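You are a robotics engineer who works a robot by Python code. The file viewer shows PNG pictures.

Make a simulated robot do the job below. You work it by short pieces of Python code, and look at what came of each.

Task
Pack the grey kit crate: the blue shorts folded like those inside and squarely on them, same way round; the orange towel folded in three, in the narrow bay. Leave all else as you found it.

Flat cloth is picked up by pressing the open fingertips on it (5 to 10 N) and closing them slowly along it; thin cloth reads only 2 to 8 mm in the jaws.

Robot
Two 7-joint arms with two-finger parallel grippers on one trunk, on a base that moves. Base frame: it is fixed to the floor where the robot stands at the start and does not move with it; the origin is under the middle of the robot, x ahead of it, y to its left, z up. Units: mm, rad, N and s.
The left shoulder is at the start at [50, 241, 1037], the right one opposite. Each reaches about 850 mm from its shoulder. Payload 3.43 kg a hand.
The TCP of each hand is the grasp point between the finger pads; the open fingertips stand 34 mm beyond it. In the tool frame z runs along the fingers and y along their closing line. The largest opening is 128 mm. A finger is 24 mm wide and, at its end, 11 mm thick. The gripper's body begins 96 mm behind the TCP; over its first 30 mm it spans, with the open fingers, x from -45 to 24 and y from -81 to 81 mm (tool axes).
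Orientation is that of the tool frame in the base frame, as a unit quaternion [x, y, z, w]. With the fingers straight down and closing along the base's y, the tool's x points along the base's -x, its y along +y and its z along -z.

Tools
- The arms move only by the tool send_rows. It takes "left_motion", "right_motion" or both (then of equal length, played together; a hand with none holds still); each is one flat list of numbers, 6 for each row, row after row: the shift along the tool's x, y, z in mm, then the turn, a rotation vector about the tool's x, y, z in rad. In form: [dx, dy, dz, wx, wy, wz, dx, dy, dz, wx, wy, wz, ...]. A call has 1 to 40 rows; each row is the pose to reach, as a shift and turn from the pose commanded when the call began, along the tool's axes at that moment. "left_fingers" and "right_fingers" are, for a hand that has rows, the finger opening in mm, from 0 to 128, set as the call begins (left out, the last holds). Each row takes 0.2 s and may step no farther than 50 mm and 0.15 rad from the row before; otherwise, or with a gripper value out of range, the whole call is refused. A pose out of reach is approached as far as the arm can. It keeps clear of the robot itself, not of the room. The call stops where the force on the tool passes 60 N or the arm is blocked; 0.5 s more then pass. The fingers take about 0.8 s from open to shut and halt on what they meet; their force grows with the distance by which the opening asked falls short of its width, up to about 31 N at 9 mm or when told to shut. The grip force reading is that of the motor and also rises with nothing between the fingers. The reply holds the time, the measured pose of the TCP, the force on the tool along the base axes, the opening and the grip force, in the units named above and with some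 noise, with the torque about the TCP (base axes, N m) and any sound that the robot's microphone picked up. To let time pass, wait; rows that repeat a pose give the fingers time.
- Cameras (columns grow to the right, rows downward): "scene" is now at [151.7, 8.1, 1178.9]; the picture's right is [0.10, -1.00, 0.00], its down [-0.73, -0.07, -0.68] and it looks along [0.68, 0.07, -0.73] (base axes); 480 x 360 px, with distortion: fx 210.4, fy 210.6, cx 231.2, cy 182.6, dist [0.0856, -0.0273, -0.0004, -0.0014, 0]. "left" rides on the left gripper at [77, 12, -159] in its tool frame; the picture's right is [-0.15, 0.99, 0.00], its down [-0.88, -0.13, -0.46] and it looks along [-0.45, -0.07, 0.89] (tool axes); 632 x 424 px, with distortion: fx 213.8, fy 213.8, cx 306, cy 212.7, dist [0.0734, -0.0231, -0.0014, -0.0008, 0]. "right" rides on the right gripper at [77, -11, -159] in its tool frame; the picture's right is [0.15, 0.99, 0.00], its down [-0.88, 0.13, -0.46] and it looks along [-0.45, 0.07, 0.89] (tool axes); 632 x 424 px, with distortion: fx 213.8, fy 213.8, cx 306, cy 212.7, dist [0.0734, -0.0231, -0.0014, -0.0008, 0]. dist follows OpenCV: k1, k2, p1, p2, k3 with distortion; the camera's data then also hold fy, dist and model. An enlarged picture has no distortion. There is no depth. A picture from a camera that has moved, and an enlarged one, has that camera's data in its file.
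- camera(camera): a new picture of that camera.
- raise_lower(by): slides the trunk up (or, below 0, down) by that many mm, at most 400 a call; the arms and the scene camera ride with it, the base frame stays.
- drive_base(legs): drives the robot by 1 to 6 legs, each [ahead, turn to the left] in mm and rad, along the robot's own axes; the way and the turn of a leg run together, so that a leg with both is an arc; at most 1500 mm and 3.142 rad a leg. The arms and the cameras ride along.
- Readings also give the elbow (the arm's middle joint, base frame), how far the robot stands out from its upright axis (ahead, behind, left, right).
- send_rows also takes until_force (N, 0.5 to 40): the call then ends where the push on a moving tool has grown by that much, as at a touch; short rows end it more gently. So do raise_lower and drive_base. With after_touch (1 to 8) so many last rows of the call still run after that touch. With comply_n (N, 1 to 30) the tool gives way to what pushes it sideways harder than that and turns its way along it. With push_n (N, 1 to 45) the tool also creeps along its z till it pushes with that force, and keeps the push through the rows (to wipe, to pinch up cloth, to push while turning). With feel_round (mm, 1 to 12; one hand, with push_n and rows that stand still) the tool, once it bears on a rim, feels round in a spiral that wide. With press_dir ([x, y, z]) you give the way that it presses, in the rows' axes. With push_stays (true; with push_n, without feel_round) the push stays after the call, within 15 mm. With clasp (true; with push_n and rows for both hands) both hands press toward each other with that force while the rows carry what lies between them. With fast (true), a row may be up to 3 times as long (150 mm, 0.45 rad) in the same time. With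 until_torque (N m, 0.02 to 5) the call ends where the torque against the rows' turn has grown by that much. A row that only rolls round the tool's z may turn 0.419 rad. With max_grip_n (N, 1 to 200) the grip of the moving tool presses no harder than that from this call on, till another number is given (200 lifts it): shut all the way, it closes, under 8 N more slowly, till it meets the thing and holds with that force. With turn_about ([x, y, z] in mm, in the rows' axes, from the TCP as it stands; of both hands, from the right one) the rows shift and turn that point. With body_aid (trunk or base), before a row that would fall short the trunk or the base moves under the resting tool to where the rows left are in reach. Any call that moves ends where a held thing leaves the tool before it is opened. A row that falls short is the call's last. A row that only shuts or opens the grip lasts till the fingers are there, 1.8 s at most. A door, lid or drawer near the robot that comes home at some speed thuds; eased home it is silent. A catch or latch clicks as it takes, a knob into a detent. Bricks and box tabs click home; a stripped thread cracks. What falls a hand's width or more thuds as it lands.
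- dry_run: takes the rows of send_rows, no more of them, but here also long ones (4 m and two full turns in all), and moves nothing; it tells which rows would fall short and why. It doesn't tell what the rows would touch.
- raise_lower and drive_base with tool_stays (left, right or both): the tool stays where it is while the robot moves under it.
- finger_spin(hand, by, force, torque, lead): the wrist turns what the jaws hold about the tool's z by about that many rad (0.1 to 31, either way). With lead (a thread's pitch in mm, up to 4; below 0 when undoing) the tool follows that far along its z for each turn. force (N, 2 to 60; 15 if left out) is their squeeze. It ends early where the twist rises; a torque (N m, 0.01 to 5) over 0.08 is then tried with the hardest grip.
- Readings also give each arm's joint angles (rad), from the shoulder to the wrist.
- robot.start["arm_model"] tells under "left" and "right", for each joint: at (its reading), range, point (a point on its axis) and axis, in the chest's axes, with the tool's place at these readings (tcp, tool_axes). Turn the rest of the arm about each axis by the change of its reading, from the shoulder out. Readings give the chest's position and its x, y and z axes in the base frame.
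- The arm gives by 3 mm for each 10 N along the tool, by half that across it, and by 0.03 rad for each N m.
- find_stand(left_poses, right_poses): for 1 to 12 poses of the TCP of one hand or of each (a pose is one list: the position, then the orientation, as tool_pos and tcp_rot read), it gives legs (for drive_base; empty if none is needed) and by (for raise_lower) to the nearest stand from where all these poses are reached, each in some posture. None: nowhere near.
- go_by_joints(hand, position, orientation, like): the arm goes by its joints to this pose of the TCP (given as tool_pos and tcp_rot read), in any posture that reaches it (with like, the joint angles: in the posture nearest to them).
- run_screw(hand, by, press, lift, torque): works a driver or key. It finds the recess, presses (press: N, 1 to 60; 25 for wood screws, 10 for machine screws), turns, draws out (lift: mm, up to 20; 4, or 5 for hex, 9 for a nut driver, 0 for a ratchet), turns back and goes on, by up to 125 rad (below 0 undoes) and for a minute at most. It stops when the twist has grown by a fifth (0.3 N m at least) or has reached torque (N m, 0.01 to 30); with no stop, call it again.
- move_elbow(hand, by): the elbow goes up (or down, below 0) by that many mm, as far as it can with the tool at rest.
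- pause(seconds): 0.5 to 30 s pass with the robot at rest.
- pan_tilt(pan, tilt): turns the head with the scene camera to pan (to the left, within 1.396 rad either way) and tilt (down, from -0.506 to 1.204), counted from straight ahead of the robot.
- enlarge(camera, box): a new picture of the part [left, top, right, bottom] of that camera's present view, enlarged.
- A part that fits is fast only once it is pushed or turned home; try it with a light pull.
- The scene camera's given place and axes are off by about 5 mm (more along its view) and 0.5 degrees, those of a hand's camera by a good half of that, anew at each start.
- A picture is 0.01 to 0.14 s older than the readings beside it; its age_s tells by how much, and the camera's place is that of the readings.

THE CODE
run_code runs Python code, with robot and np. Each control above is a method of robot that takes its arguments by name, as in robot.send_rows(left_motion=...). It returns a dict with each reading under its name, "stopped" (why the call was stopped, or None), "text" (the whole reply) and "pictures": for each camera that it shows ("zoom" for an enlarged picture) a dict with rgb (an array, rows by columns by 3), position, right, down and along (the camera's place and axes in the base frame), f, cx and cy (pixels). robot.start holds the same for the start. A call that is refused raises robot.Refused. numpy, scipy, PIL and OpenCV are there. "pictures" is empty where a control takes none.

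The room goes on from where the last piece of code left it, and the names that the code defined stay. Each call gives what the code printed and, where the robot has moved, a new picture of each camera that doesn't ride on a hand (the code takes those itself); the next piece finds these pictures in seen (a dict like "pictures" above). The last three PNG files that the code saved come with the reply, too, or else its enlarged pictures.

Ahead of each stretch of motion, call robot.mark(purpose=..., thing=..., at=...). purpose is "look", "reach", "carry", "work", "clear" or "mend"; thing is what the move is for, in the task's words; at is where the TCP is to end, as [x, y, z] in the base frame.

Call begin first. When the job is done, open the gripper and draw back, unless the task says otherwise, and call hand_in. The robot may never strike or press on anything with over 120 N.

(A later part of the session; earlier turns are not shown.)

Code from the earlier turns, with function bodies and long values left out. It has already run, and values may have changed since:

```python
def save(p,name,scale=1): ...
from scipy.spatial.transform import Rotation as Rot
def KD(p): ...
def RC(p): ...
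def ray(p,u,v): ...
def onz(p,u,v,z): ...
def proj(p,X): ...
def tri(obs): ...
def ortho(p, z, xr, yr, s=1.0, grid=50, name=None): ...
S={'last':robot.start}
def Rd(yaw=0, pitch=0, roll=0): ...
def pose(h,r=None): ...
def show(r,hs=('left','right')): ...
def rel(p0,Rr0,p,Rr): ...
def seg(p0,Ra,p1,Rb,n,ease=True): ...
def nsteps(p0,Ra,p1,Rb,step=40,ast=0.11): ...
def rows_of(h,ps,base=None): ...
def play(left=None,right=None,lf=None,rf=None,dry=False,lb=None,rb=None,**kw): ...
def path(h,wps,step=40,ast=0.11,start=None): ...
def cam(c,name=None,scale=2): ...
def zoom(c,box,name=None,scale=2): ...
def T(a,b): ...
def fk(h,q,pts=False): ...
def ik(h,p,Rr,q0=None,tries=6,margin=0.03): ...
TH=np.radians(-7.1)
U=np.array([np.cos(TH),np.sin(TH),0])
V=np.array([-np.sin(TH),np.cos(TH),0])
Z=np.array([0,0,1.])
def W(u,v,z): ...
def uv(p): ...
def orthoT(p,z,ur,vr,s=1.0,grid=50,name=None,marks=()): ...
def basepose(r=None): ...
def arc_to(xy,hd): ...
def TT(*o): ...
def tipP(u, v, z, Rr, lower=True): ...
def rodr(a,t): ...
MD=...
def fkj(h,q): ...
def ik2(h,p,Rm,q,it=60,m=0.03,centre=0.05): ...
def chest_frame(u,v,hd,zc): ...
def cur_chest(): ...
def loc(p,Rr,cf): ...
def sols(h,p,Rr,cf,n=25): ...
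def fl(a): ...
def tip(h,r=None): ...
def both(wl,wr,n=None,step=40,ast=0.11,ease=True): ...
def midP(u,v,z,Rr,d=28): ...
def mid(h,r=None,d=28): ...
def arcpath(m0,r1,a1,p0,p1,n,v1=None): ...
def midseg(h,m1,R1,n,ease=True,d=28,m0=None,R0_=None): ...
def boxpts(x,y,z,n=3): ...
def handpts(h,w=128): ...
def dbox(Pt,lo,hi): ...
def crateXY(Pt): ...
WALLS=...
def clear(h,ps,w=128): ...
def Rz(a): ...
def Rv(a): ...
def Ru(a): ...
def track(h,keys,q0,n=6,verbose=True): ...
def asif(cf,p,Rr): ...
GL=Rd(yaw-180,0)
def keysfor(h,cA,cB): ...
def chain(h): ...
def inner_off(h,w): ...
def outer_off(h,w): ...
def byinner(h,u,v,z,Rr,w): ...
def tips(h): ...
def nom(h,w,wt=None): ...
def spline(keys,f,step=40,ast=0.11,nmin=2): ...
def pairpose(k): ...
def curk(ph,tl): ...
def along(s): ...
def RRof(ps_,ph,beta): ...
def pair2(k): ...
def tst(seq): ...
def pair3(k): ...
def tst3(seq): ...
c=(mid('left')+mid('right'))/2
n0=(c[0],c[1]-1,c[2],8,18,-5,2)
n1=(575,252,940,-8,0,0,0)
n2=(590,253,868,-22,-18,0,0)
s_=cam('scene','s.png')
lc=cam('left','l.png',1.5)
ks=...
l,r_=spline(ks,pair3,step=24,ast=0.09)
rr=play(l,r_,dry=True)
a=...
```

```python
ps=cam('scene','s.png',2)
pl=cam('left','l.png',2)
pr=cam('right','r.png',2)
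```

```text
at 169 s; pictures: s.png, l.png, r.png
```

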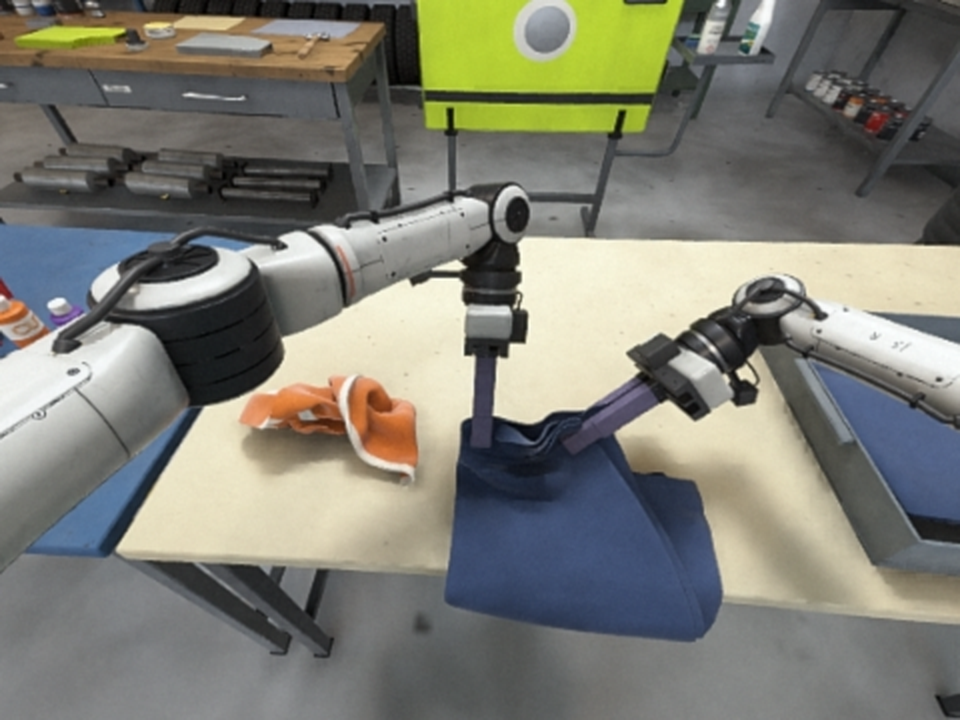

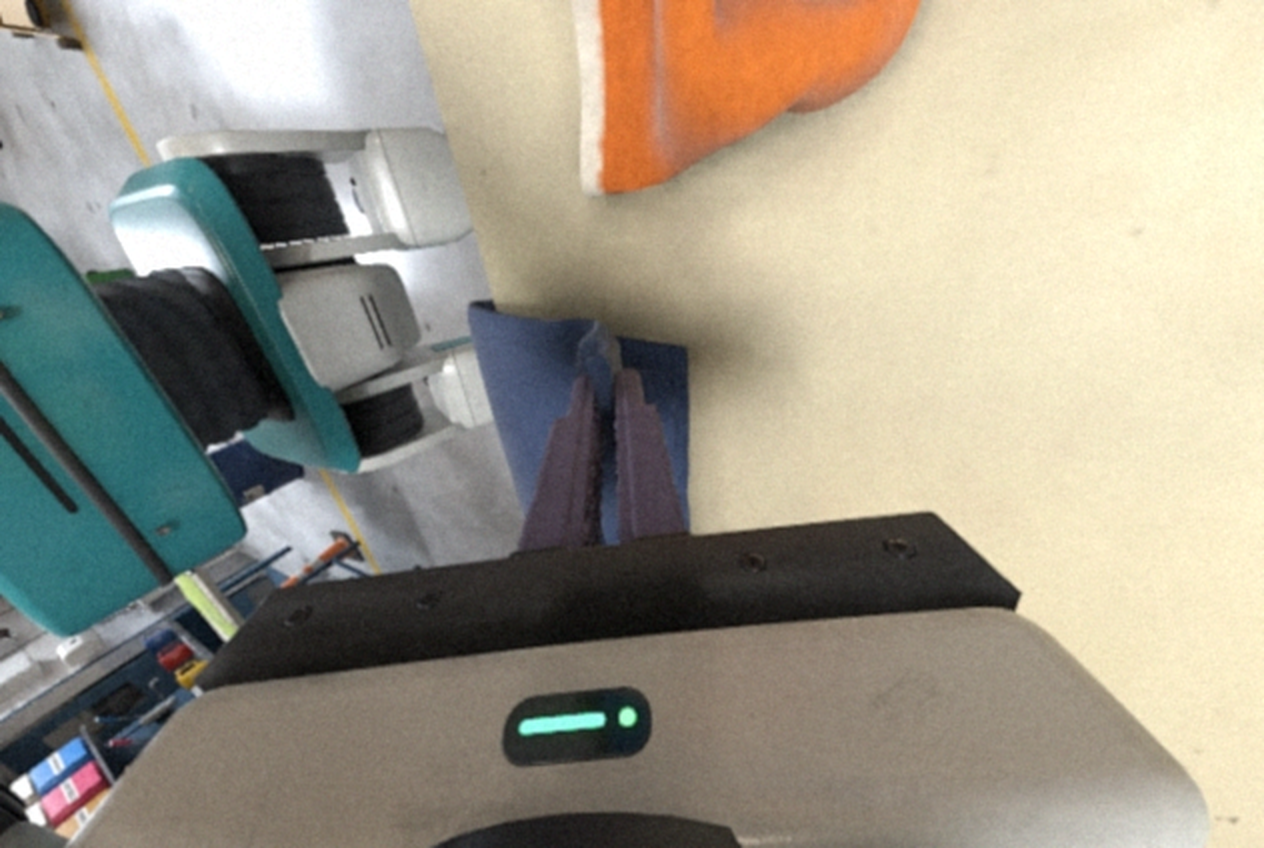

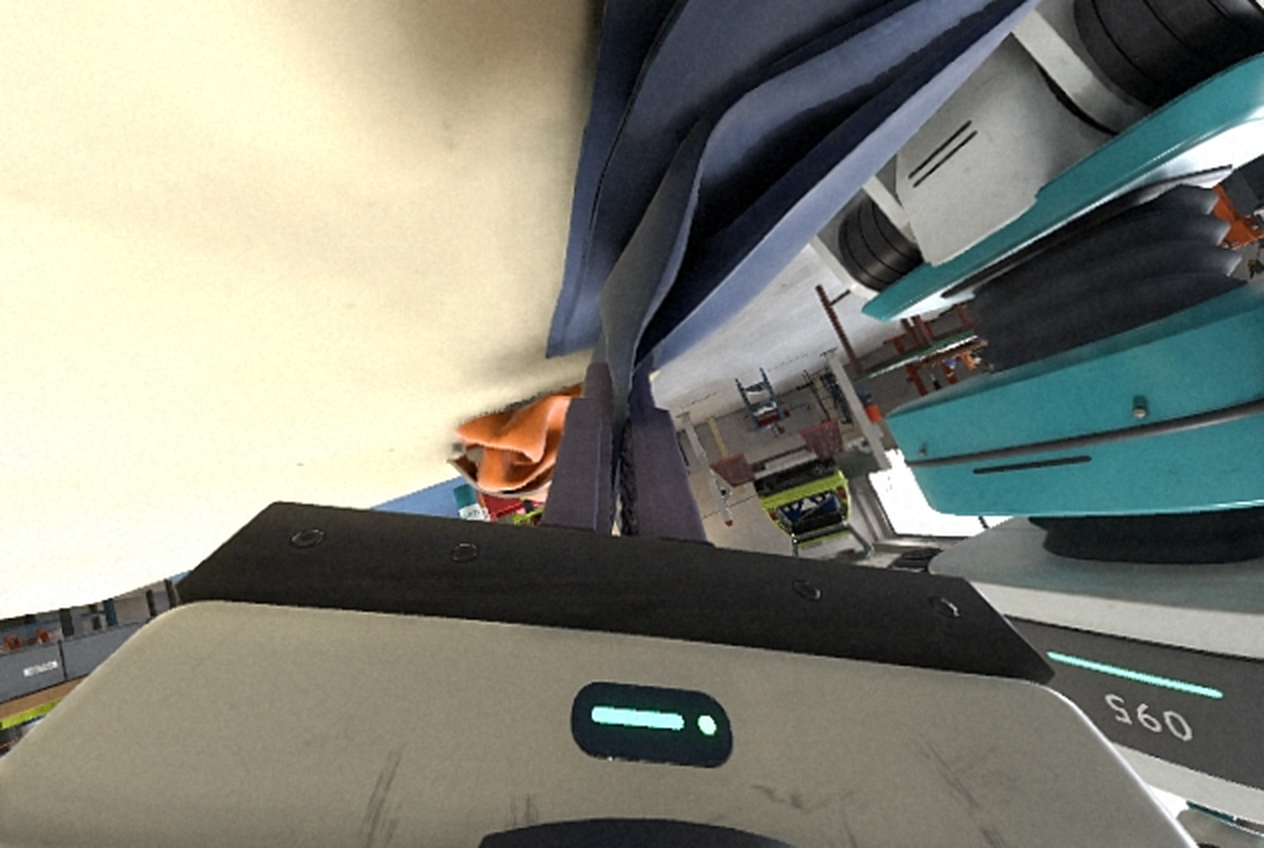

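```python
z=zoom('scene',[210,185,380,330],'z.png',2)
keys=[(575,253,868,-30,-28,0,0),(582,253,856,-34,-31,0,0),(590,253,846,-38,-34,0,0)]
l,r=spline(keys,pair3,step=12,ast=0.05)
print(len(l))
clear('left',l,40); clear('right',r,40)
play(l,r,dry=True)
print(S['last']['text'])
for h in ('left','right'):
    print(h, mid(h), (np.array([U,V,Z])@pose(h)[1].as_matrix()).round(2))
```

```text
5
left clear (table,crate) {'cam': (165, 508), 'body': (94, 399), 'wrist': (170, 419), 'fing': (22, 428)}
right clear (table,crate) {'cam': (52, 105), 'body': (48, 176), 'wrist': (106, 127), 'fing': (18, 234)}
left hand would fall short: row 3, 4, 5 (row 3: the arm is stretched; short by 7.0 mm and 0.035 rad; no clear posture reaches the last pose from here; it does with the base 100.0 mm ahead and 0.0 to the left; it does with the tool turned by [-0.07, -0.524, 0.0] rad about the base axes; with body_aid the robot looks for a place from which the rows are in reach)
t: 168.8
left_tool_pos: [620.4, 232.4, 892.3]
left_tcp_rot: [0.724, 0.639, -0.172, -0.197]
left_force: [2.4, 1.0, -0.1]
left_moment: [-0.06, 0.31, 0.1]
left_width: 7.6
left_gripper_force: 20.5
left_joint angles: [1.405, -0.084, -1.562, 0.628, 1.813, -1.841, -0.801]
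left_elbow: [531.0, 431.0, 1135.0]
right_tool_pos: [604.6, 103.6, 883.1]
right_tcp_rot: [-0.531, 0.7, 0.451, 0.157]
right_force: [-2.3, -4.1, -2.4]
right_moment: [0.75, -0.16, -0.63]
right_width: 5.2
right_gripper_force: 31.1
right_joint angles: [1.197, 0.627, -1.48, 1.079, -0.768, 1.431, 1.946]
right_elbow: [385.0, -156.0, 1091.0]
left joints allow a turn about the tool's z of: [2.094, -3.84]
right joints allow a turn about the tool's z of: [1.396, -5.061]
trunk travel left (down, up): [-357.0, 44.0]
robot x, y, heading: [156.0, 290.7, -0.149]
stands out: [650.0, 280.0, 300.0, 470.0]
chest position: [152.6, 289.3, 1185.3]
chest axes: [[0.9891, -0.1472, 0.0001], [0.1472, 0.9891, 0.0001], [-0.0001, -0.0001, 1.0]]
head pan, tilt: [0.099, 0.822]
left [572.8 307.4 868.1] [[ 0.    0.86 -0.5 ]
 [ 1.    0.    0.  ]
 [ 0.   -0.5  -0.86]]
right [577.2 198.8 867.9] [[-0.31 -0.88 -0.36]
 [-0.64 -0.08  0.76]
 [-0.7   0.46 -0.54]]
at 169 s; pictures: scene, z.png
```

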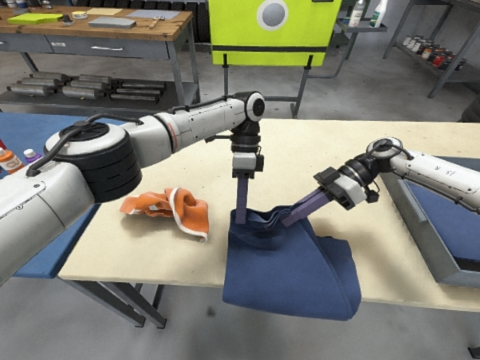

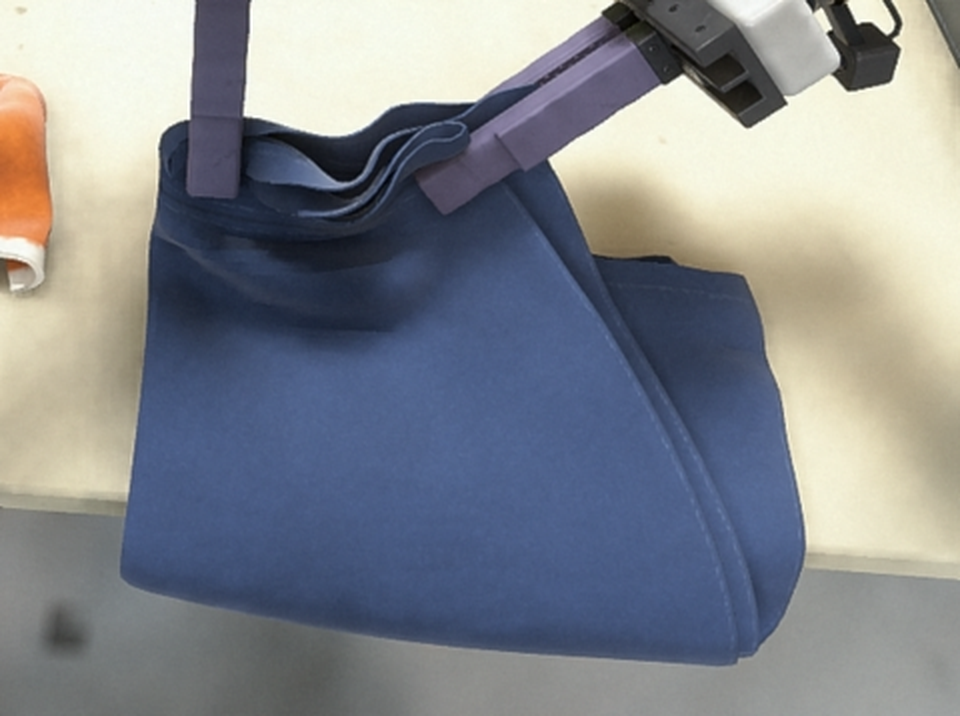

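```python
keys=[(575,253,868,-30,-28,0,0),(582,253,858,-29,-31,0,0),(589,253,848,-27.5,-34,0,0)]
l,r=spline(keys,pair3,step=10,ast=0.05)
print(len(l))
play(l,r,dry=True)
# withdrawal
Rl=l[-1][1]; Rr=r[-1][1]
zl=Rl.as_matrix()[:,2]; zr=Rr.as_matrix()[:,2]
Rl2=Rz(90)*Ru(18)*GL; Rl3=Rz(90)*Ru(0)*GL
wl=[(midP(612,307,880,Rl2),Rl2),(midP(625,310,930,Rl3),Rl3)]
wr=[(r[-1][0]-45*zr+W(5,0,5),Rr),(r[-1][0]-90*zr+W(10,0,30),Rr)]
L2=seg(*l[-1],*wl[0],3,False)+seg(*wl[0],*wl[1],4,False)
R2=seg(*r[-1],*wr[0],3,False)+seg(*wr[0],*wr[1],4,False)
play(l+L2,r+R2,dry=True)
clear('left',l+L2,40); clear('right',r+R2,40)
```

```text
4
every row is in reach
right hand would fall short: row 11 (row 11: joint 4, 6 at its end (1 is at the shoulder); short by 8.0 mm and 0.0 rad; the last pose is in reach with the trunk moved by -50.0 mm; with body_aid the robot looks for a place from which the rows are in reach)
left clear (table,crate) {'cam': (190, 513), 'body': (121, 402), 'wrist': (198, 426), 'fing': (28, 428)}
right clear (table,crate) {'cam': (54, 80), 'body': (50, 142), 'wrist': (108, 128), 'fing': (20, 192)}
at 169 s; pictures: scene
```

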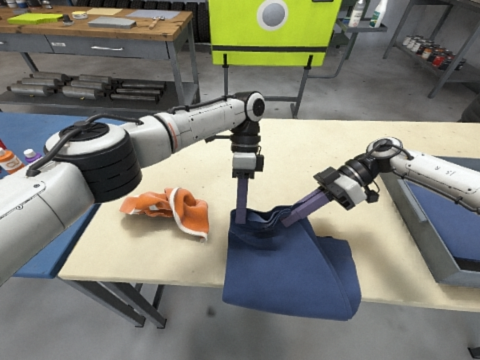

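```python
robot.mark(purpose='work',thing='blue shorts',at=[float(x) for x in l[-1][0]])
rr=play(l,r)
Rr=pose('right')[1]; zr=Rr.as_matrix()[:,2]; pr_=pose('right')[0]
Rr3=RRof(95,-22,45)
wr=[(pr_-45*zr+W(8,0,3),Rr),(pr_-75*zr+W(25,0,35),Rr3)]
L2=[pose('left')]+seg(*pose('left'),*wl[0],3,False)+seg(*wl[0],*wl[1],4,False)
R2=[pose('right')]+seg(*pose('right'),*wr[0],3,False)+seg(*wr[0],*wr[1],4,False)
d=play(L2,R2,dry=True)
clear('right',R2,40)
if 'every row' in d['text']:
    robot.mark(purpose='clear',thing='blue shorts',at=[float(x) for x in L2[-1][0]])
    L2=[L2[0]]+L2; R2=[R2[0]]+R2
    rr=play(L2,R2,lf=36,rf=36)
z=zoom('scene',[210,185,380,330],'z.png',2)
```

```text
t 170.5 stopped None
  left [633.6, 230.7, 872.5] [0.727, 0.643, -0.156, -0.181] F [0.1, -0.6, -0.9] w 7.6 g 21.4 elb [526.0, 420.0, 1129.0]
  right [619.6, 101.8, 862.3] [-0.504, 0.708, 0.481, 0.117] F [-1.5, -4.5, -3.0] w 5.2 g 30.5 elb [412.0, -115.0, 1079.0]
   ["left joints allow a turn about the tool's z of: [2.094, -3.84]", "right joints allow a turn about the tool's z of: [1.222, -4.887]"]
every row is in reach
right clear (table,crate) {'cam': (54, 80), 'body': (50, 149), 'wrist': (108, 128), 'fing': (20, 206)}
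t 178.0 stopped None
  left [658.5, 230.9, 958.4] [0.75, 0.662, -0.002, 0.003] F [0.8, 0.1, 0.2] w 35.7 g 0.0 elb [548.0, 512.0, 1198.0]
  right [668.2, 39.0, 935.0] [-0.576, 0.704, 0.39, 0.146] F [-2.4, -2.6, -2.2] w 36.3 g 0.0 elb [429.0, -115.0, 1135.0]
   ["left joints allow a turn about the tool's z of: [2.443, -3.491]", "right joints allow a turn about the tool's z of: [1.222, -4.887]"]
at 178 s; pictures: scene, z.png
```

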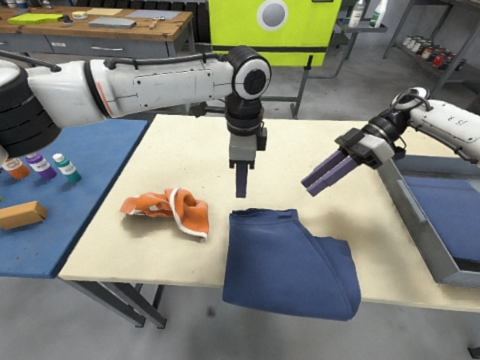

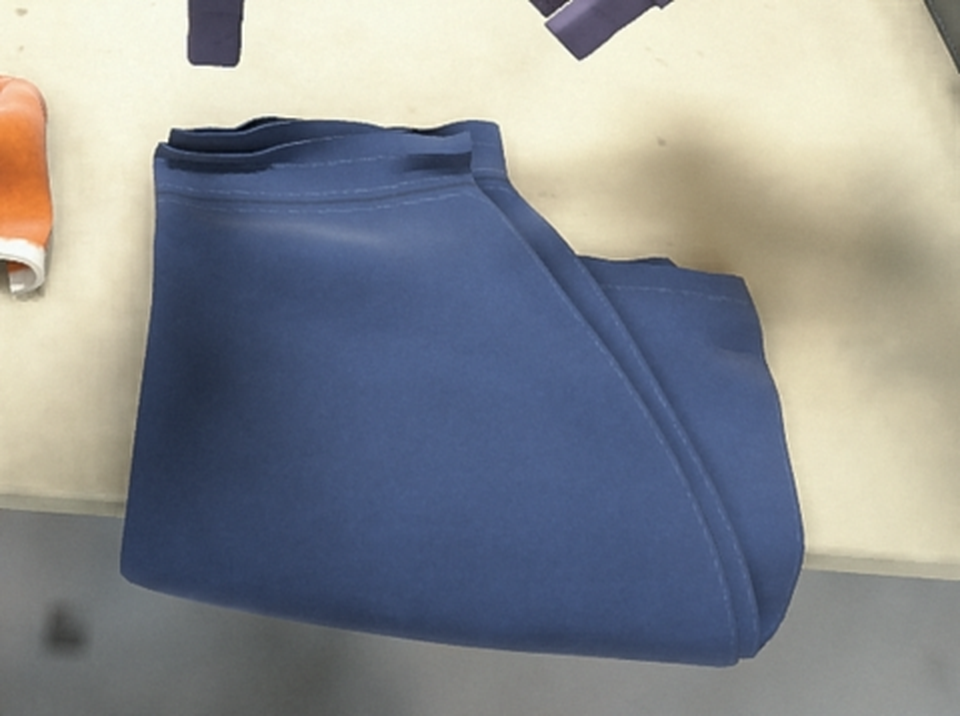

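```python
ps=zoom('scene',[190,170,400,340])
orthoT(ps,812,(340,700),(-20,380),2.5,50,'o.png')
pl=cam('left'); pr=cam('right')
zl_=zoom('left',[130,100,370,330],'l.png',2)
zr_=zoom('right',[250,0,560,260],'r.png',2)
```

```text
at 178 s; pictures: o.png, l.png, r.png
```

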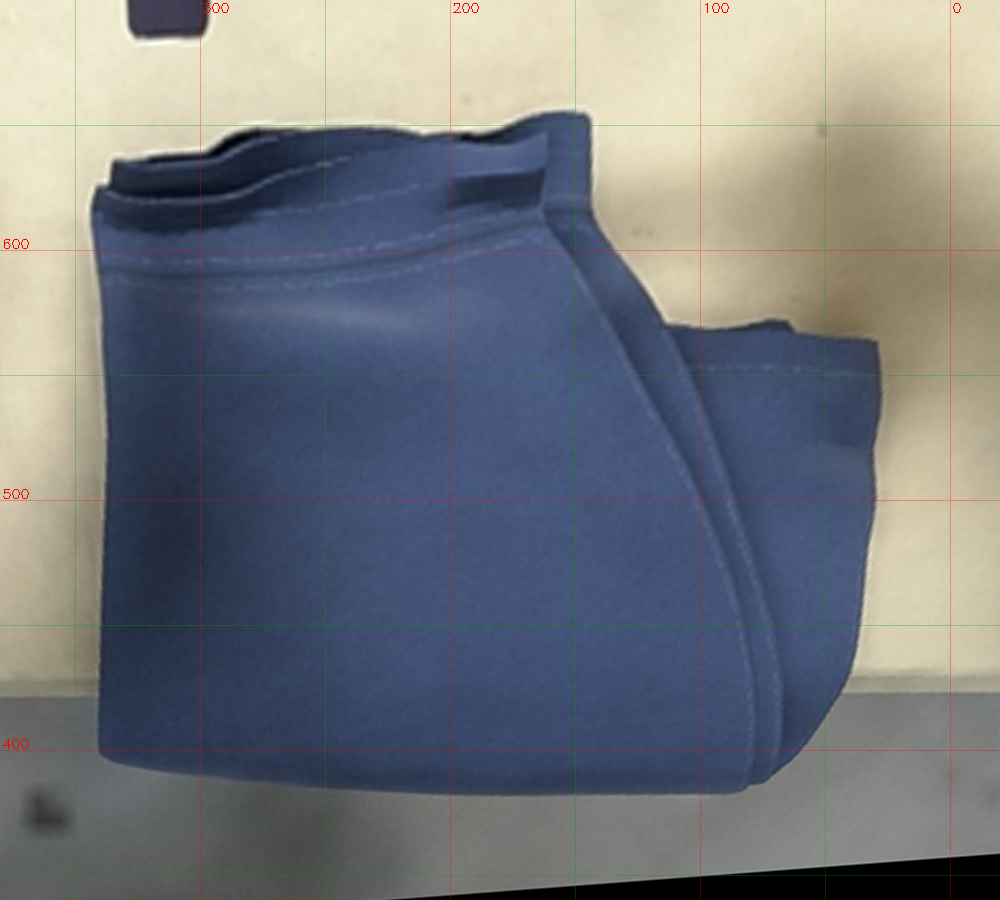

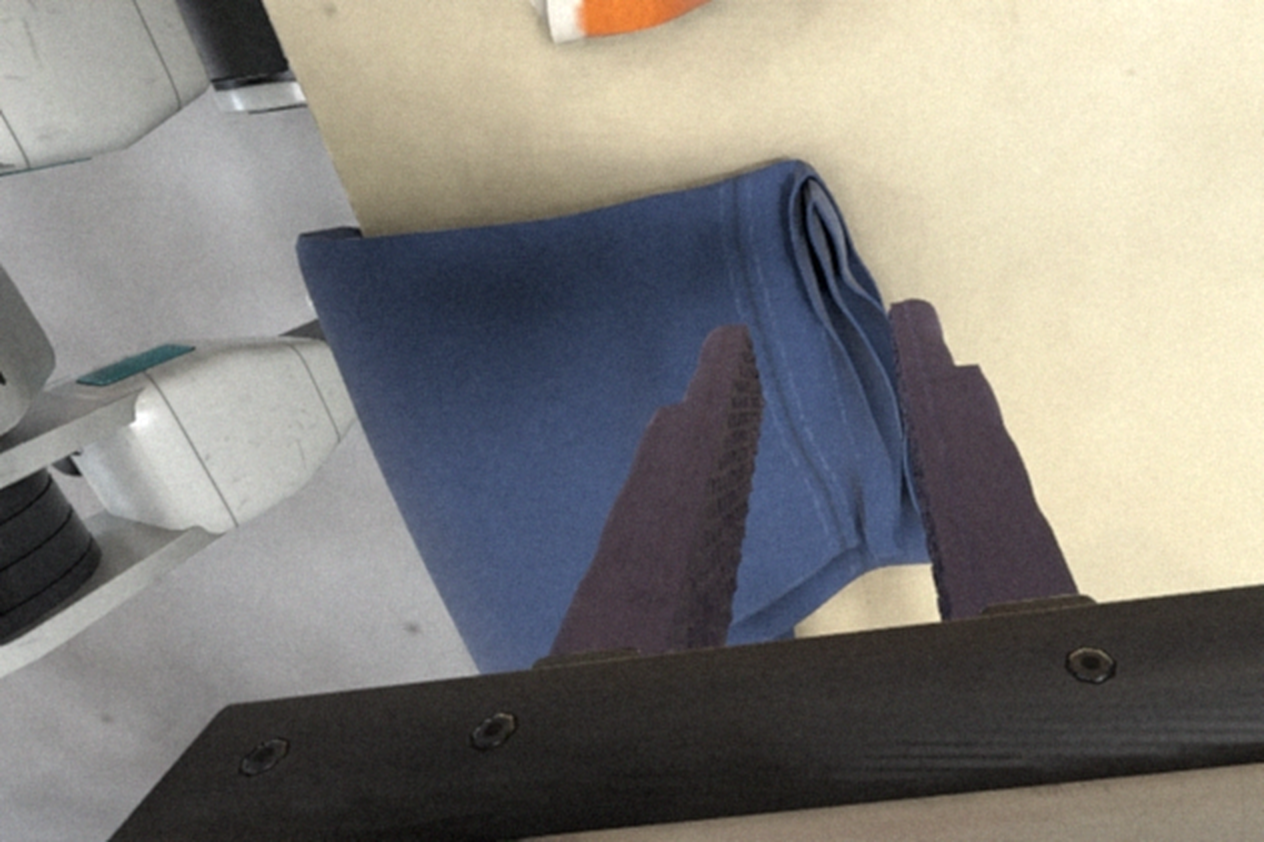

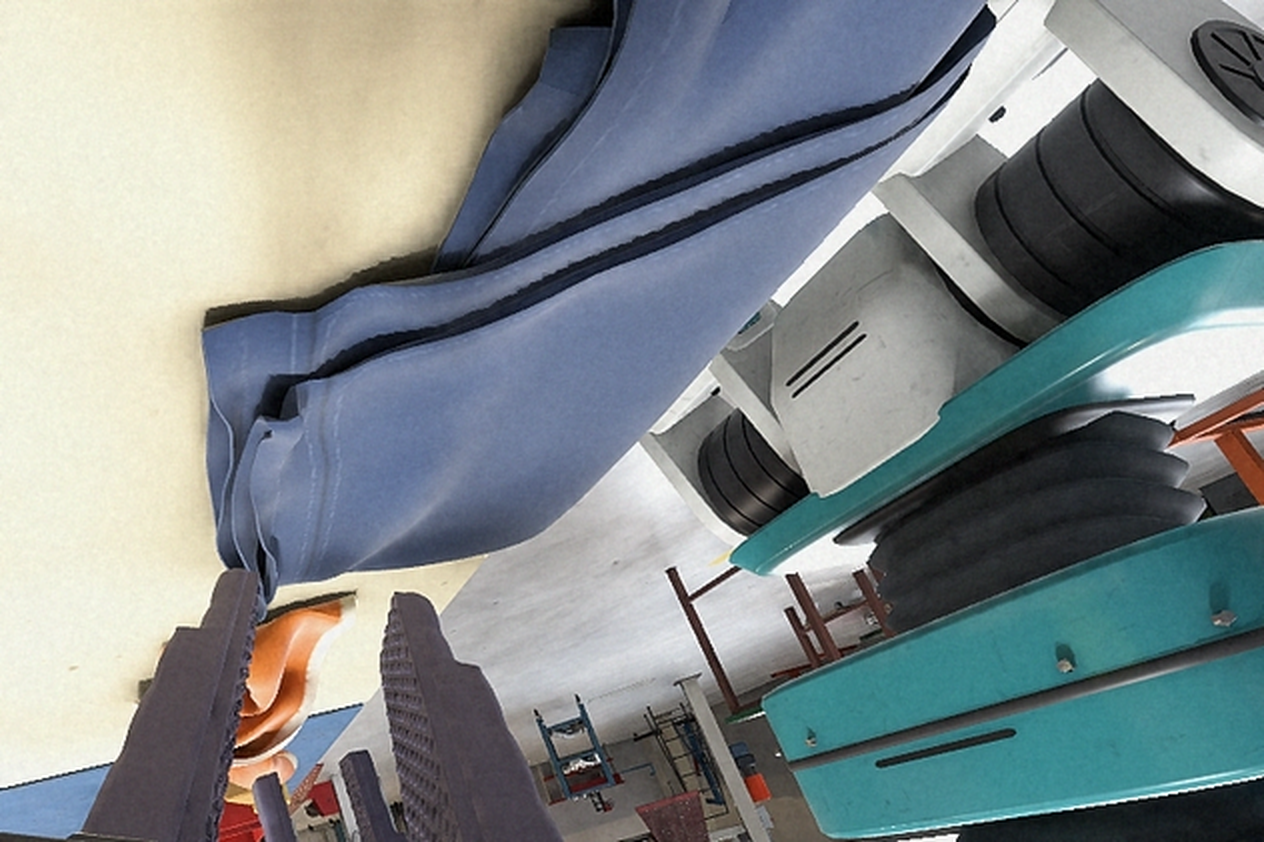

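```python
print(WALLS)
print(S['last']['left_joint angles'],S['last']['right_joint angles'],S['last']['chest position'])
for h in ('left','right'):
    print([j['range'] for j in robot.start['arm_model'][h]['joints']] if 'joints' in robot.start['arm_model'][h] else robot.start['arm_model'][h].keys())
print(uv(np.r_[basepose()[:2],0]),np.degrees(basepose()[2]-TH))
```

```text
[((0, -625, 800), (5, 0, 871)), ((370, -625, 800), (375, 0, 871)), ((0, -5, 800), (375, 0, 871)), ((0, -392, 800), (375, -386, 871)), ((0, -625, 800), (375, -619, 871)), ((110, 0, 850), (265, 14, 866))]
[1.611, 0.185, -1.606, 1.299, 1.618, -1.548, -0.433] [1.386, 0.456, -1.511, 0.618, -0.836, 1.703, 1.78] [152.6, 289.4, 1186.9]
dict_keys(['at', 'range', 'point', 'axis', 'slides', 'tcp', 'tool_axes'])
dict_keys(['at', 'range', 'point', 'axis', 'slides', 'tcp', 'tool_axes'])
[118.9 307.8   0. ] -1.4370711474492661
at 178 s; pictures: none, as the robot has not moved
```

```python
print(MD['left'][5].T, MD['right'][5].T)
def FL(a,ps=0): return Rz(90+ps)*Ru(-(90-a))*GL
def FR(a,ps=0): return RRof(90+ps,90-a,0)
M=np.array([U,V,Z])
print((M@FL(30).as_matrix()).round(2)); print((M@FR(30).as_matrix()).round(2))
def margin(h,q):
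    rg=MD[h][5]; return np.minimum(q-rg[:,0],rg[:,1]-q)
def track(h,ps,cf,q0):
    q=np.array(q0); worst=0; mm=9; out=[]
    for p,Rr in ps:
        e,q,el=ik2(h,*loc(p,Rr,cf),q,it=40); worst=max(worst,e); mm=min(mm,margin(h,q).min()); out.append((q.copy(),el))
    return worst,mm,out
for ub in (-100,-160,-220):
  for zc in (1187,1080,980):
    cf=chest_frame(ub,313,-1.4,zc)
    for h,F,v in (('left',FL,312),('right',FR,108)):
        q0=S['last'][h+'_joint angles']; p0,Ra=pose(h); p0=p0+W(ub-116,5,zc-1187)
        ps=seg(p0,Ra,midP(350,v,812,F(30)),F(30),10)+[(midP(415,v,806,F(30)),F(30))]
        w,mm,o=track(h,ps,cf,q0)
        print(ub,zc,h,round(w,1),round(mm,2),o[-1][0].round(2),o[-1][1].round())
```

```text
[[-1.15 -0.4  -2.57  0.03 -2.86 -2.01 -3.  ]
 [ 2.97  2.57  2.57  2.51  2.86  2.01  3.  ]] [[-1.15 -0.4  -2.57  0.03 -2.86 -2.01 -3.  ]
 [ 2.97  2.57  2.57  2.51  2.86  2.01  3.  ]]
[[ 0.    0.5   0.87]
 [ 1.    0.   -0.  ]
 [-0.    0.87 -0.5 ]]
[[-0.   -0.5   0.87]
 [-1.    0.   -0.  ]
 [-0.   -0.87 -0.5 ]]
-100 1187 left 0.0 0.22 [ 1.13  0.19 -1.98  1.78  0.01 -1.58  0.41] [ 325.  283. -138.]
-100 1187 right 74.7 0.03 [ 1.02  0.92 -1.56  2.06 -2.83  1.09  2.97] [ 224. -476. -107.]
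-100 1080 left 0.0 0.18 [ 1.59  0.13 -2.08  2.    0.42 -1.63  0.59] [360. 262.  -4.]
-100 1080 right 41.4 0.03 [ 1.1   0.99 -1.45  2.29 -2.83  1.29  2.97] [ 218. -489.  -83.]
-100 980 left 0.0 0.25 [ 1.94  0.13 -2.02  2.11  0.75 -1.55  0.6 ] [342. 262. 105.]
-100 980 right 43.9 0.03 [ 1.05  0.97 -1.19  2.44 -2.83  1.48  2.89] [ 219. -486.  -89.]
-160 1187 left 0.0 0.4 [ 1.12  0.21 -1.87  1.61  0.01 -1.41  0.3 ] [ 324.  287. -139.]
-160 1187 right 62.3 0.03 [ 1.09  0.83 -1.6   1.86 -2.83  0.99  2.97] [ 249. -455. -105.]
-160 1080 left 0.0 0.32 [ 1.48  0.21 -1.95  1.83  0.34 -1.5   0.37] [355. 288. -34.]
-160 1080 right 31.0 0.03 [ 1.18  0.9  -1.52  2.09 -2.83  1.17  2.97] [ 242. -472.  -78.]
-160 980 left 0.0 0.36 [ 1.8   0.22 -1.93  1.93  0.64 -1.48  0.37] [350. 289.  63.]
-160 980 right 0.1 0.06 [ 1.03  0.88 -1.12  2.22 -2.8   1.38  2.77] [ 237. -468. -101.]
-220 1187 left 0.0 0.51 [ 1.11  0.18 -1.79  1.4   0.03 -1.23  0.21] [ 325.  277. -140.]
-220 1187 right 50.7 0.03 [ 1.14  0.72 -1.63  1.64 -2.83  0.88  2.97] [ 274. -430. -105.]
-220 1080 left 0.0 0.47 [ 1.41  0.22 -1.83  1.63  0.31 -1.35  0.2 ] [352. 291. -54.]
-220 1080 right 22.1 0.03 [ 1.24  0.81 -1.57  1.87 -2.83  1.05  2.97] [ 267. -451.  -73.]
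-220 980 left 0.0 0.47 [ 1.69  0.24 -1.83  1.72  0.57 -1.37  0.17] [354. 296.  30.]
-220 980 right 0.1 0.11 [ 1.16  0.81 -1.21  1.99 -2.75  1.25  2.74] [ 262. -452.  -85.]
at 178 s; pictures: none, as the robot has not moved
```

```python
qn=np.array([1.12,0.21,-1.87,1.61,0.01,-1.41,0.3])
for ub in (-120,-170):
    cf=chest_frame(ub,315,-1.4,1187)
    for h,F,v in (('left',FL,312),('right',FR,108)):
        ks=[(340,830,30),(415,806,30),(450,900,50),(470,1050,65),(470,1150,70)]
        ps=[(midP(u,v,z,F(a)),F(a)) for u,z,a in ks]
        w,mm,o=track(h,ps,cf,qn)
        print(ub,h,round(w,1),round(mm,2))
        for q,el in o: print('    ',q.round(2),el.round())
for ub in (100,150,200):
    cf=chest_frame(ub,-312,-1.6,1187)
    for h,F,v in (('left',FL,-207),('right',FR,-417)):
        ks=[(790,1150,65),(790,1100,65),(720,1020,60),(630,930,55),(560,855,48),(510,910,48)]
        ps=[(midP(u,v,z,F(a)),F(a)) for u,z,a in ks]
        w,mm,o=track(h,ps,cf,qn)
        print(ub,h,round(w,1),round(mm,2))
        if h=='left':
            for q,el in o: print('    ',q.round(2),el.round())
```

```text
-120 left 0.0 0.22
     [ 1.    0.22 -1.88  1.95 -0.1  -1.78  0.29] [ 306.  289. -170.]
     [ 1.    0.24 -1.79  1.72 -0.1  -1.52  0.23] [ 305.  294. -170.]
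     [ 1.26  0.26 -1.48  1.71  0.58 -1.53 -0.12] [340. 301. -93.]
     [ 1.61  0.16 -1.29  1.37  1.13 -1.7  -0.42] [359. 271.  16.]
     [ 1.85  0.06 -1.28  1.05  1.36 -1.79 -0.59] [347. 239.  92.]
-120 right 0.0 0.25
     [ 1.08  0.92 -2.    2.27 -0.32 -1.38  0.31] [ 225. -476. -104.]
     [ 1.05  0.84 -1.87  2.   -0.23 -1.17  0.28] [ 240. -459. -115.]
     [ 1.45  0.84 -1.71  1.98  0.72 -1.16 -0.23] [ 269. -459.  -29.]
     [ 1.8   0.7  -1.56  1.63  1.41 -1.45 -0.65] [ 294. -425.   56.]
     [ 1.98  0.56 -1.52  1.34  1.6  -1.65 -0.82] [ 300. -390.  108.]
-170 left 0.0 0.29
     [ 1.06  0.23 -1.84  1.84 -0.04 -1.64  0.27] [ 314.  294. -154.]
     [ 1.04  0.22 -1.76  1.57 -0.04 -1.38  0.21] [ 314.  289. -157.]
     [ 1.31  0.22 -1.5   1.51  0.63 -1.4  -0.2 ] [347. 290. -78.]
     [ 1.64  0.08 -1.32  1.1   1.14 -1.6  -0.58] [360. 247.  26.]
     [ 1.87 -0.09 -1.29  0.67  1.31 -1.72 -0.82] [342. 195.  97.]
-170 right 0.0 0.38
     [ 1.13  0.88 -1.94  2.14 -0.22 -1.26  0.29] [ 239. -468.  -97.]
     [ 1.1   0.78 -1.83  1.84 -0.15 -1.06  0.25] [ 257. -444. -111.]
     [ 1.49  0.75 -1.74  1.77  0.79 -1.06 -0.31] [ 289. -439.  -22.]
     [ 1.8   0.58 -1.61  1.38  1.44 -1.39 -0.78] [ 313. -395.   61.]
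     [ 1.96  0.43 -1.55  1.04  1.59 -1.61 -0.98] [ 319. -351.  110.]
100 left 0.0 0.03
     [ 1.87  0.19 -1.4   0.82  1.37 -1.59 -0.93] [344. 279.  94.]
     [ 1.79  0.25 -1.44  0.96  1.35 -1.52 -0.85] [347. 299.  70.]
     [ 1.68  0.51 -1.53  1.59  1.2  -1.43 -0.44] [329. 374.  31.]
     [ 1.53  0.63 -1.67  2.05  0.88 -1.43 -0.05] [312. 408. -12.]
     [ 1.32  0.62 -1.85  2.26  0.41 -1.54  0.25] [304. 406. -72.]
     [ 1.39  0.6  -1.79  2.48  0.54 -1.76  0.33] [313. 399. -52.]
100 right 0.0 0.08
150 left 25.1 0.03
     [ 1.87  0.33 -1.38  1.17  1.39 -1.66 -0.73] [335. 324.  91.]
     [ 1.8   0.38 -1.44  1.28  1.37 -1.57 -0.66] [336. 339.  71.]
     [ 1.71  0.58 -1.54  1.81  1.21 -1.48 -0.3 ] [318. 393.  37.]
     [ 1.56  0.65 -1.71  2.22  0.86 -1.5   0.1 ] [309. 412.  -5.]
     [ 1.32  0.58 -1.95  2.39  0.37 -1.67  0.39] [310. 394. -73.]
     [ 1.59  0.33 -1.98  2.48  0.75 -1.82  0.68] [349. 324.  -2.]
150 right 17.5 0.03
200 left 42.8 0.03
     [ 1.87  0.43 -1.35  1.43  1.42 -1.72 -0.57] [326. 353.  89.]
     [ 1.82  0.48 -1.44  1.53  1.4  -1.62 -0.51] [325. 366.  73.]
     [ 1.74  0.62 -1.55  2.    1.22 -1.53 -0.16] [310. 406.  44.]
     [ 1.59  0.63 -1.76  2.38  0.86 -1.58  0.26] [312. 408.   2.]
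     [ 1.36  0.44 -2.08  2.48  0.38 -1.82  0.59] [329. 358. -70.]
     [ 1.83 -0.09 -2.13  2.48  1.06 -1.74  1.14] [350. 198.  68.]
200 right 37.4 0.03
at 178 s; pictures: none, as the robot has not moved
```

```python
def jpath(h,q0,q1,cf,n=20):
    out=[]
    for t in np.linspace(0,1,n+1):
        q=np.array(q0)*(1-t)+np.array(q1)*t
        X,A,J,PP=fkj(h,q); out.append((cf[0]+cf[1].apply(X),cf[1]*Rot.from_matrix(A)))
    return out
cf=chest_frame(-135,314,-1.4,1187)
pre=(midP(320,105,850,FR(30)),FR(30))
e,q1,el=ik2('right',*loc(*pre,cf),qn); print(e,q1.round(2),el.round())
jp=jpath('right',S['last']['right_joint angles'],q1,cf)
for p,Rr in jp[::2]: print(uv(p).round(), uv(p+34*Rr.as_matrix()[:,2]).round(), (M@Rr.as_matrix())[:,2].round(2))
clear('right',jp,70)
```

```text
0.0147263183339852 [ 1.06  0.96 -1.94  2.34 -0.3  -1.39  0.25] [ 215. -485. -100.]
[408. 128. 935.] [396. 152. 913.] [-0.33  0.68 -0.65]
[434. 163. 910.] [429. 188. 888.] [-0.15  0.73 -0.66]
[452. 195. 894.] [453. 221. 873.] [ 0.03  0.78 -0.63]
[462. 220. 886.] [469. 247. 866.] [ 0.19  0.8  -0.57]
[465. 237. 881.] [477. 264. 864.] [ 0.35  0.79 -0.49]
[459. 243. 878.] [476. 268. 864.] [ 0.51  0.75 -0.43]
[445. 236. 876.] [467. 259. 863.] [ 0.64  0.66 -0.38]
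[423. 217. 872.] [449. 236. 859.] [ 0.76  0.54 -0.37]
[391. 188. 867.] [420. 201. 854.] [ 0.84  0.38 -0.39]
[348. 150. 863.] [378. 156. 848.] [ 0.88  0.2  -0.44]
[296. 105. 864.] [325. 105. 847.] [ 0.87  0.   -0.5 ]
right clear (table,crate) {'cam': (74, 130), 'body': (91, 190), 'wrist': (126, 191), 'fing': (19, 225)}
at 178 s; pictures: none, as the robot has not moved
```

```python
robot.mark(purpose='reach',thing='blue shorts',at=[float(x) for x in midP(415,312,806,FL(30))])
rr=show(robot.drive_base(legs=[[-250,0]]))
print(uv(np.r_[basepose()[:2],0]),np.degrees(basepose()[2]-TH))
cf=cur_chest()
pre=(midP(330,85,925,FR(32)),FR(32))
e,q1,el=ik2('right',*loc(*pre,cf),qn); print(e,q1.round(2),el.round())
jp=jpath('right',S['last']['right_joint angles'],q1,cf)
for p,Rr in jp[::2]: print(uv(p).round(), uv(p+34*Rr.as_matrix()[:,2]).round(), (M@Rr.as_matrix())[:,2].round(2))
clear('right',jp,36)
print(mid('left'))
ps2=zoom('scene',[200,100,360,220],'z.png',2)
pl2=cam('left','l.png',2); pr2=cam('right','r.png',2)
```

```text
t 180.1 stopped None
  left [413.6, 268.1, 958.7] [0.749, 0.663, -0.002, 0.003] F [0.2, -0.2, -0.3] w 35.7 g 0.1 elb [303.0, 549.0, 1198.0]
  right [423.8, 75.9, 935.4] [-0.576, 0.704, 0.389, 0.147] F [-0.8, -3.6, -1.8] w 36.3 g 0.1 elb [184.0, -79.0, 1135.1]
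[-129.6  308.5    0. ] -1.551662706475431
5.991232463404644 [ 1.2   1.1  -1.78  2.48  0.   -1.35  0.08] [ 195. -509.  -60.]
[412. 127. 936.] [400. 151. 913.] [-0.33  0.68 -0.65]
[441. 165. 930.] [436. 190. 908.] [-0.14  0.76 -0.63]
[462. 197. 934.] [464. 225. 915.] [ 0.05  0.82 -0.56]
[476. 222. 946.] [483. 250. 930.] [ 0.22  0.85 -0.47]
[482. 234. 958.] [495. 263. 945.] [ 0.39  0.84 -0.37]
[480. 234. 968.] [499. 261. 958.] [ 0.55  0.78 -0.3 ]
[470. 222. 971.] [493. 245. 962.] [ 0.69  0.68 -0.26]
[449. 199. 967.] [476. 217. 958.] [ 0.8   0.54 -0.28]
[417. 167. 957.] [446. 180. 946.] [ 0.87  0.37 -0.34]
[371. 128. 945.] [401. 135. 931.] [ 0.88  0.19 -0.43]
[311.  85. 937.] [340.  85. 919.] [ 0.85 -0.   -0.53]
right clear (table,crate) {'cam': (131, 129), 'body': (136, 189), 'wrist': (179, 192), 'fing': (94, 227)}
[377.3 317.  930.7]
at 180 s; pictures: scene, z.png, l.png, r.png
```

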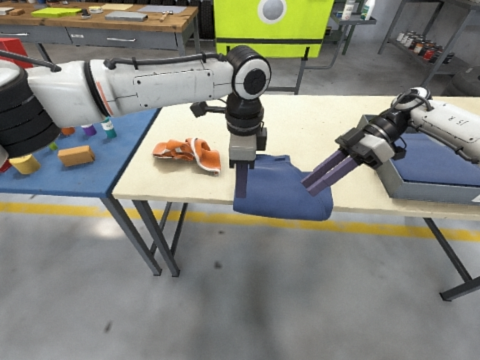

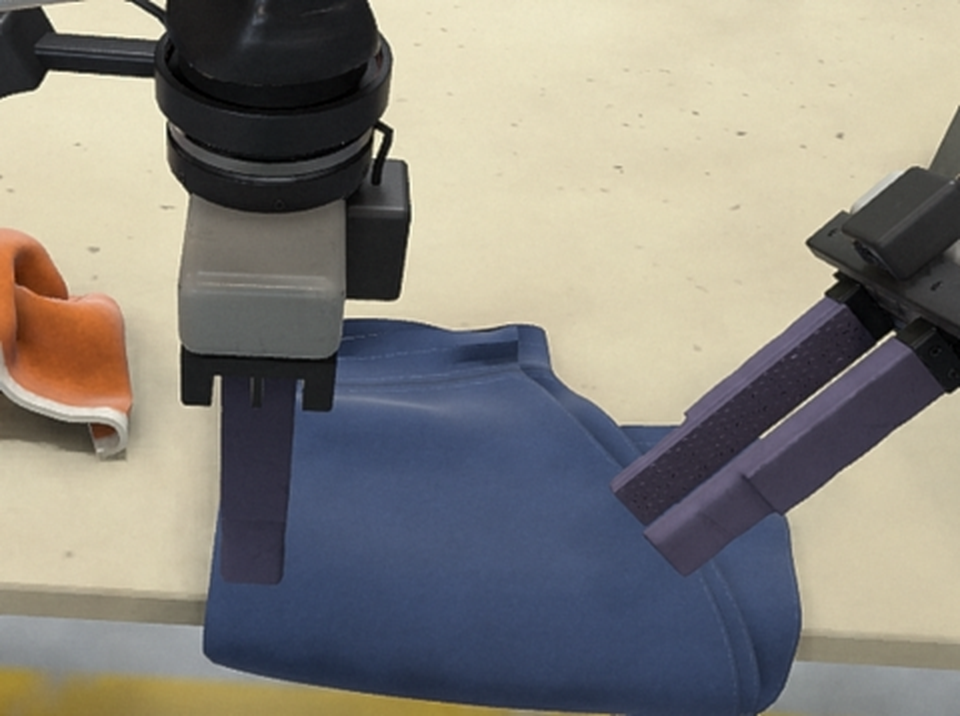

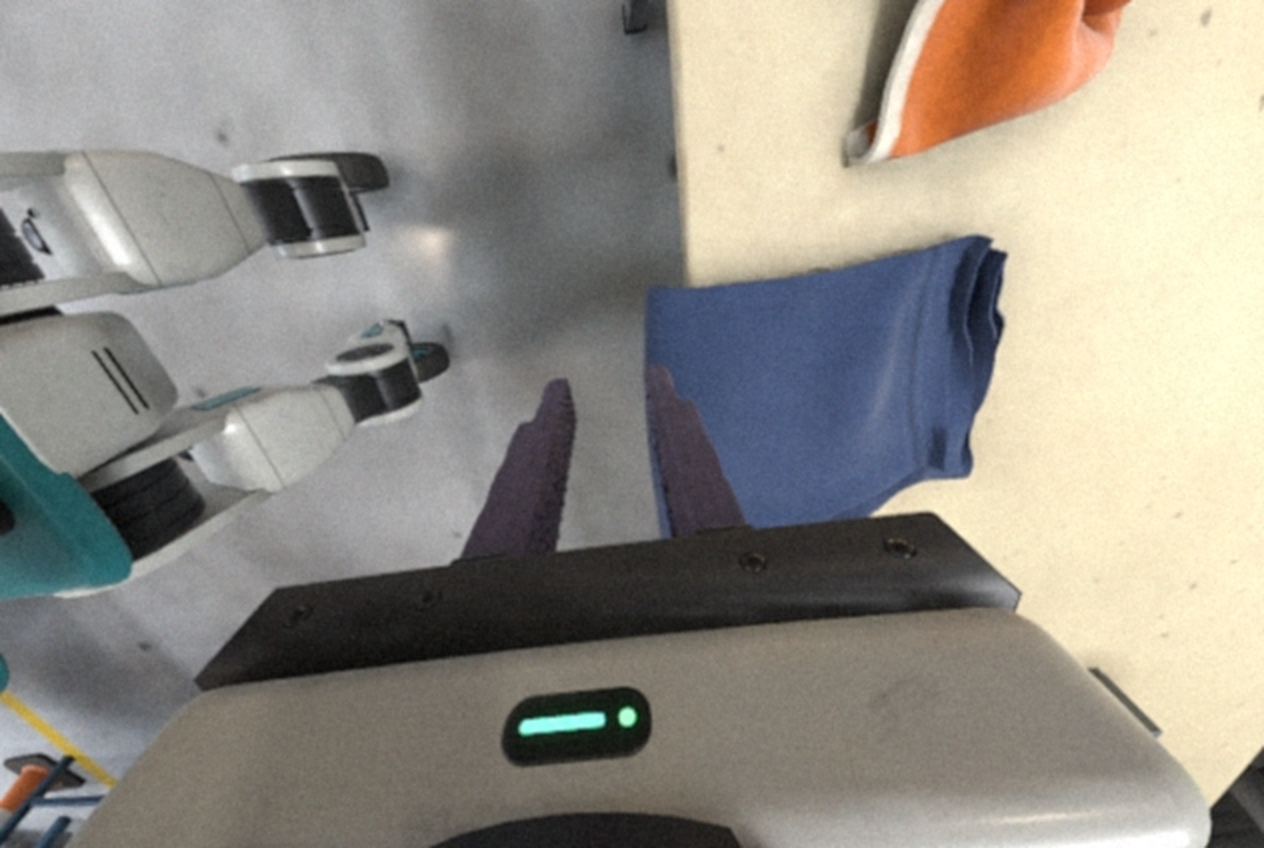

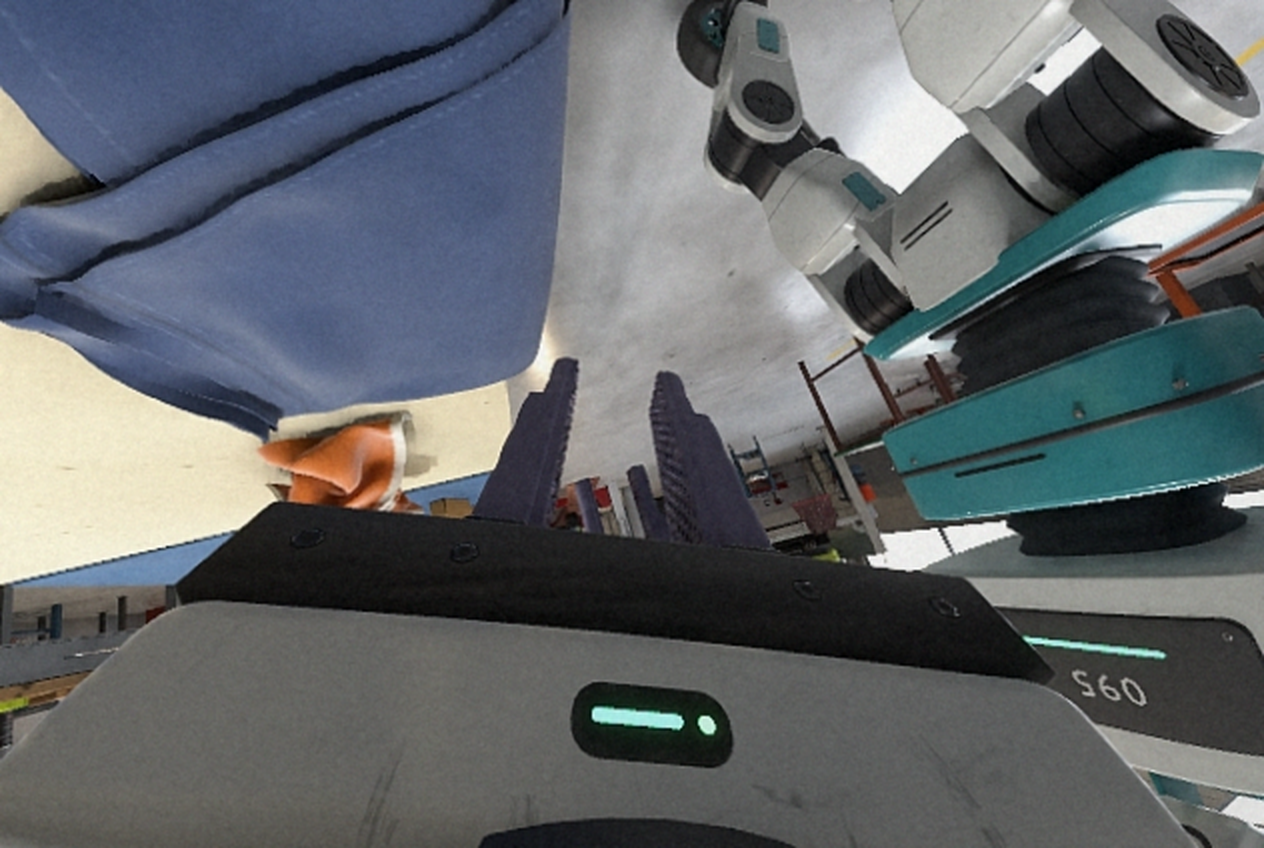

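```python
def gL(k): return [(midP(k[0],k[1],k[2],FL(k[3])),FL(k[3]))]
m=mid('left')
l=spline([(m[0],m[1],m[2],90),(350,315,880,60),(345,313,815,30)],gL)[0]
clear('left',l,70); d=play(left=l,dry=True)
pre=(midP(352,100,900,FR(36)),FR(36))
e,q1,el=ik2('right',*loc(*pre,cf),qn); print(e,q1.round(2),el.round())
jp=jpath('right',S['last']['right_joint angles'],q1,cf)
print(np.array([uv(p+34*Rr.as_matrix()[:,2]).round() for p,Rr in jp[::2]]).T)
c=clear('right',jp,36)
if 'every row' in d['text'] and e<1:
    robot.mark(purpose='reach',thing='blue shorts',at=[float(x) for x in l[-1][0]])
    play(left=l,lf=70)
    robot.mark(purpose='reach',thing='blue shorts',at=[float(x) for x in pre[0]])
    rr=show(robot.go_by_joints(hand='right',position=fl(pre[0]),orientation=fl(pre[1].as_quat()),like=fl(q1)))
    print(rr['right_joint angles'])
    ps3=zoom('scene',[200,130,360,250],'z.png',2)
    pl3=cam('left','l.png',2); pr3=cam('right','r.png',2)
```

```text
left clear (table,crate) {'cam': (265, 574), 'body': (211, 456), 'wrist': (280, 500), 'fing': (81, 457)}
every row is in reach
0.014882477832274733 [ 1.27  1.01 -1.82  2.38  0.12 -1.33  0.09] [ 222. -493.  -59.]
[[400. 438. 468. 489. 504. 510. 507. 493. 464. 418. 357.]
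 [151. 194. 232. 260. 274. 273. 258. 231. 194. 150. 100.]
 [913. 912. 923. 940. 956. 966. 966. 956. 937. 915. 896.]]
right clear (table,crate) {'cam': (137, 129), 'body': (138, 189), 'wrist': (185, 192), 'fing': (93, 227)}
t 182.9 stopped None
  left [356.5, 270.5, 829.2] [0.649, 0.573, 0.332, 0.374] F [-0.3, 1.6, 2.5] w 69.5 g 0.0 elb [289.0, 512.0, 1106.0]
   ["left joints allow a turn about the tool's z of: [4.014, -3.491]"]
t 188.0 stopped None
  left [356.6, 270.8, 829.1] [0.65, 0.574, 0.331, 0.373] F [-0.8, 3.0, 0.7] w 69.5 g 0.1 elb [289.0, 512.0, 1107.0]
  right [339.4, 58.7, 916.6] [-0.589, 0.669, -0.339, 0.302] F [-2.1, -3.0, 1.0] w 36.3 g 0.0 elb [57.0, -194.0, 1131.0]
[1.29, 1.005, -1.838, 2.382, 0.119, -1.325, 0.106]
at 188 s; pictures: scene, z.png, l.png, r.png
```

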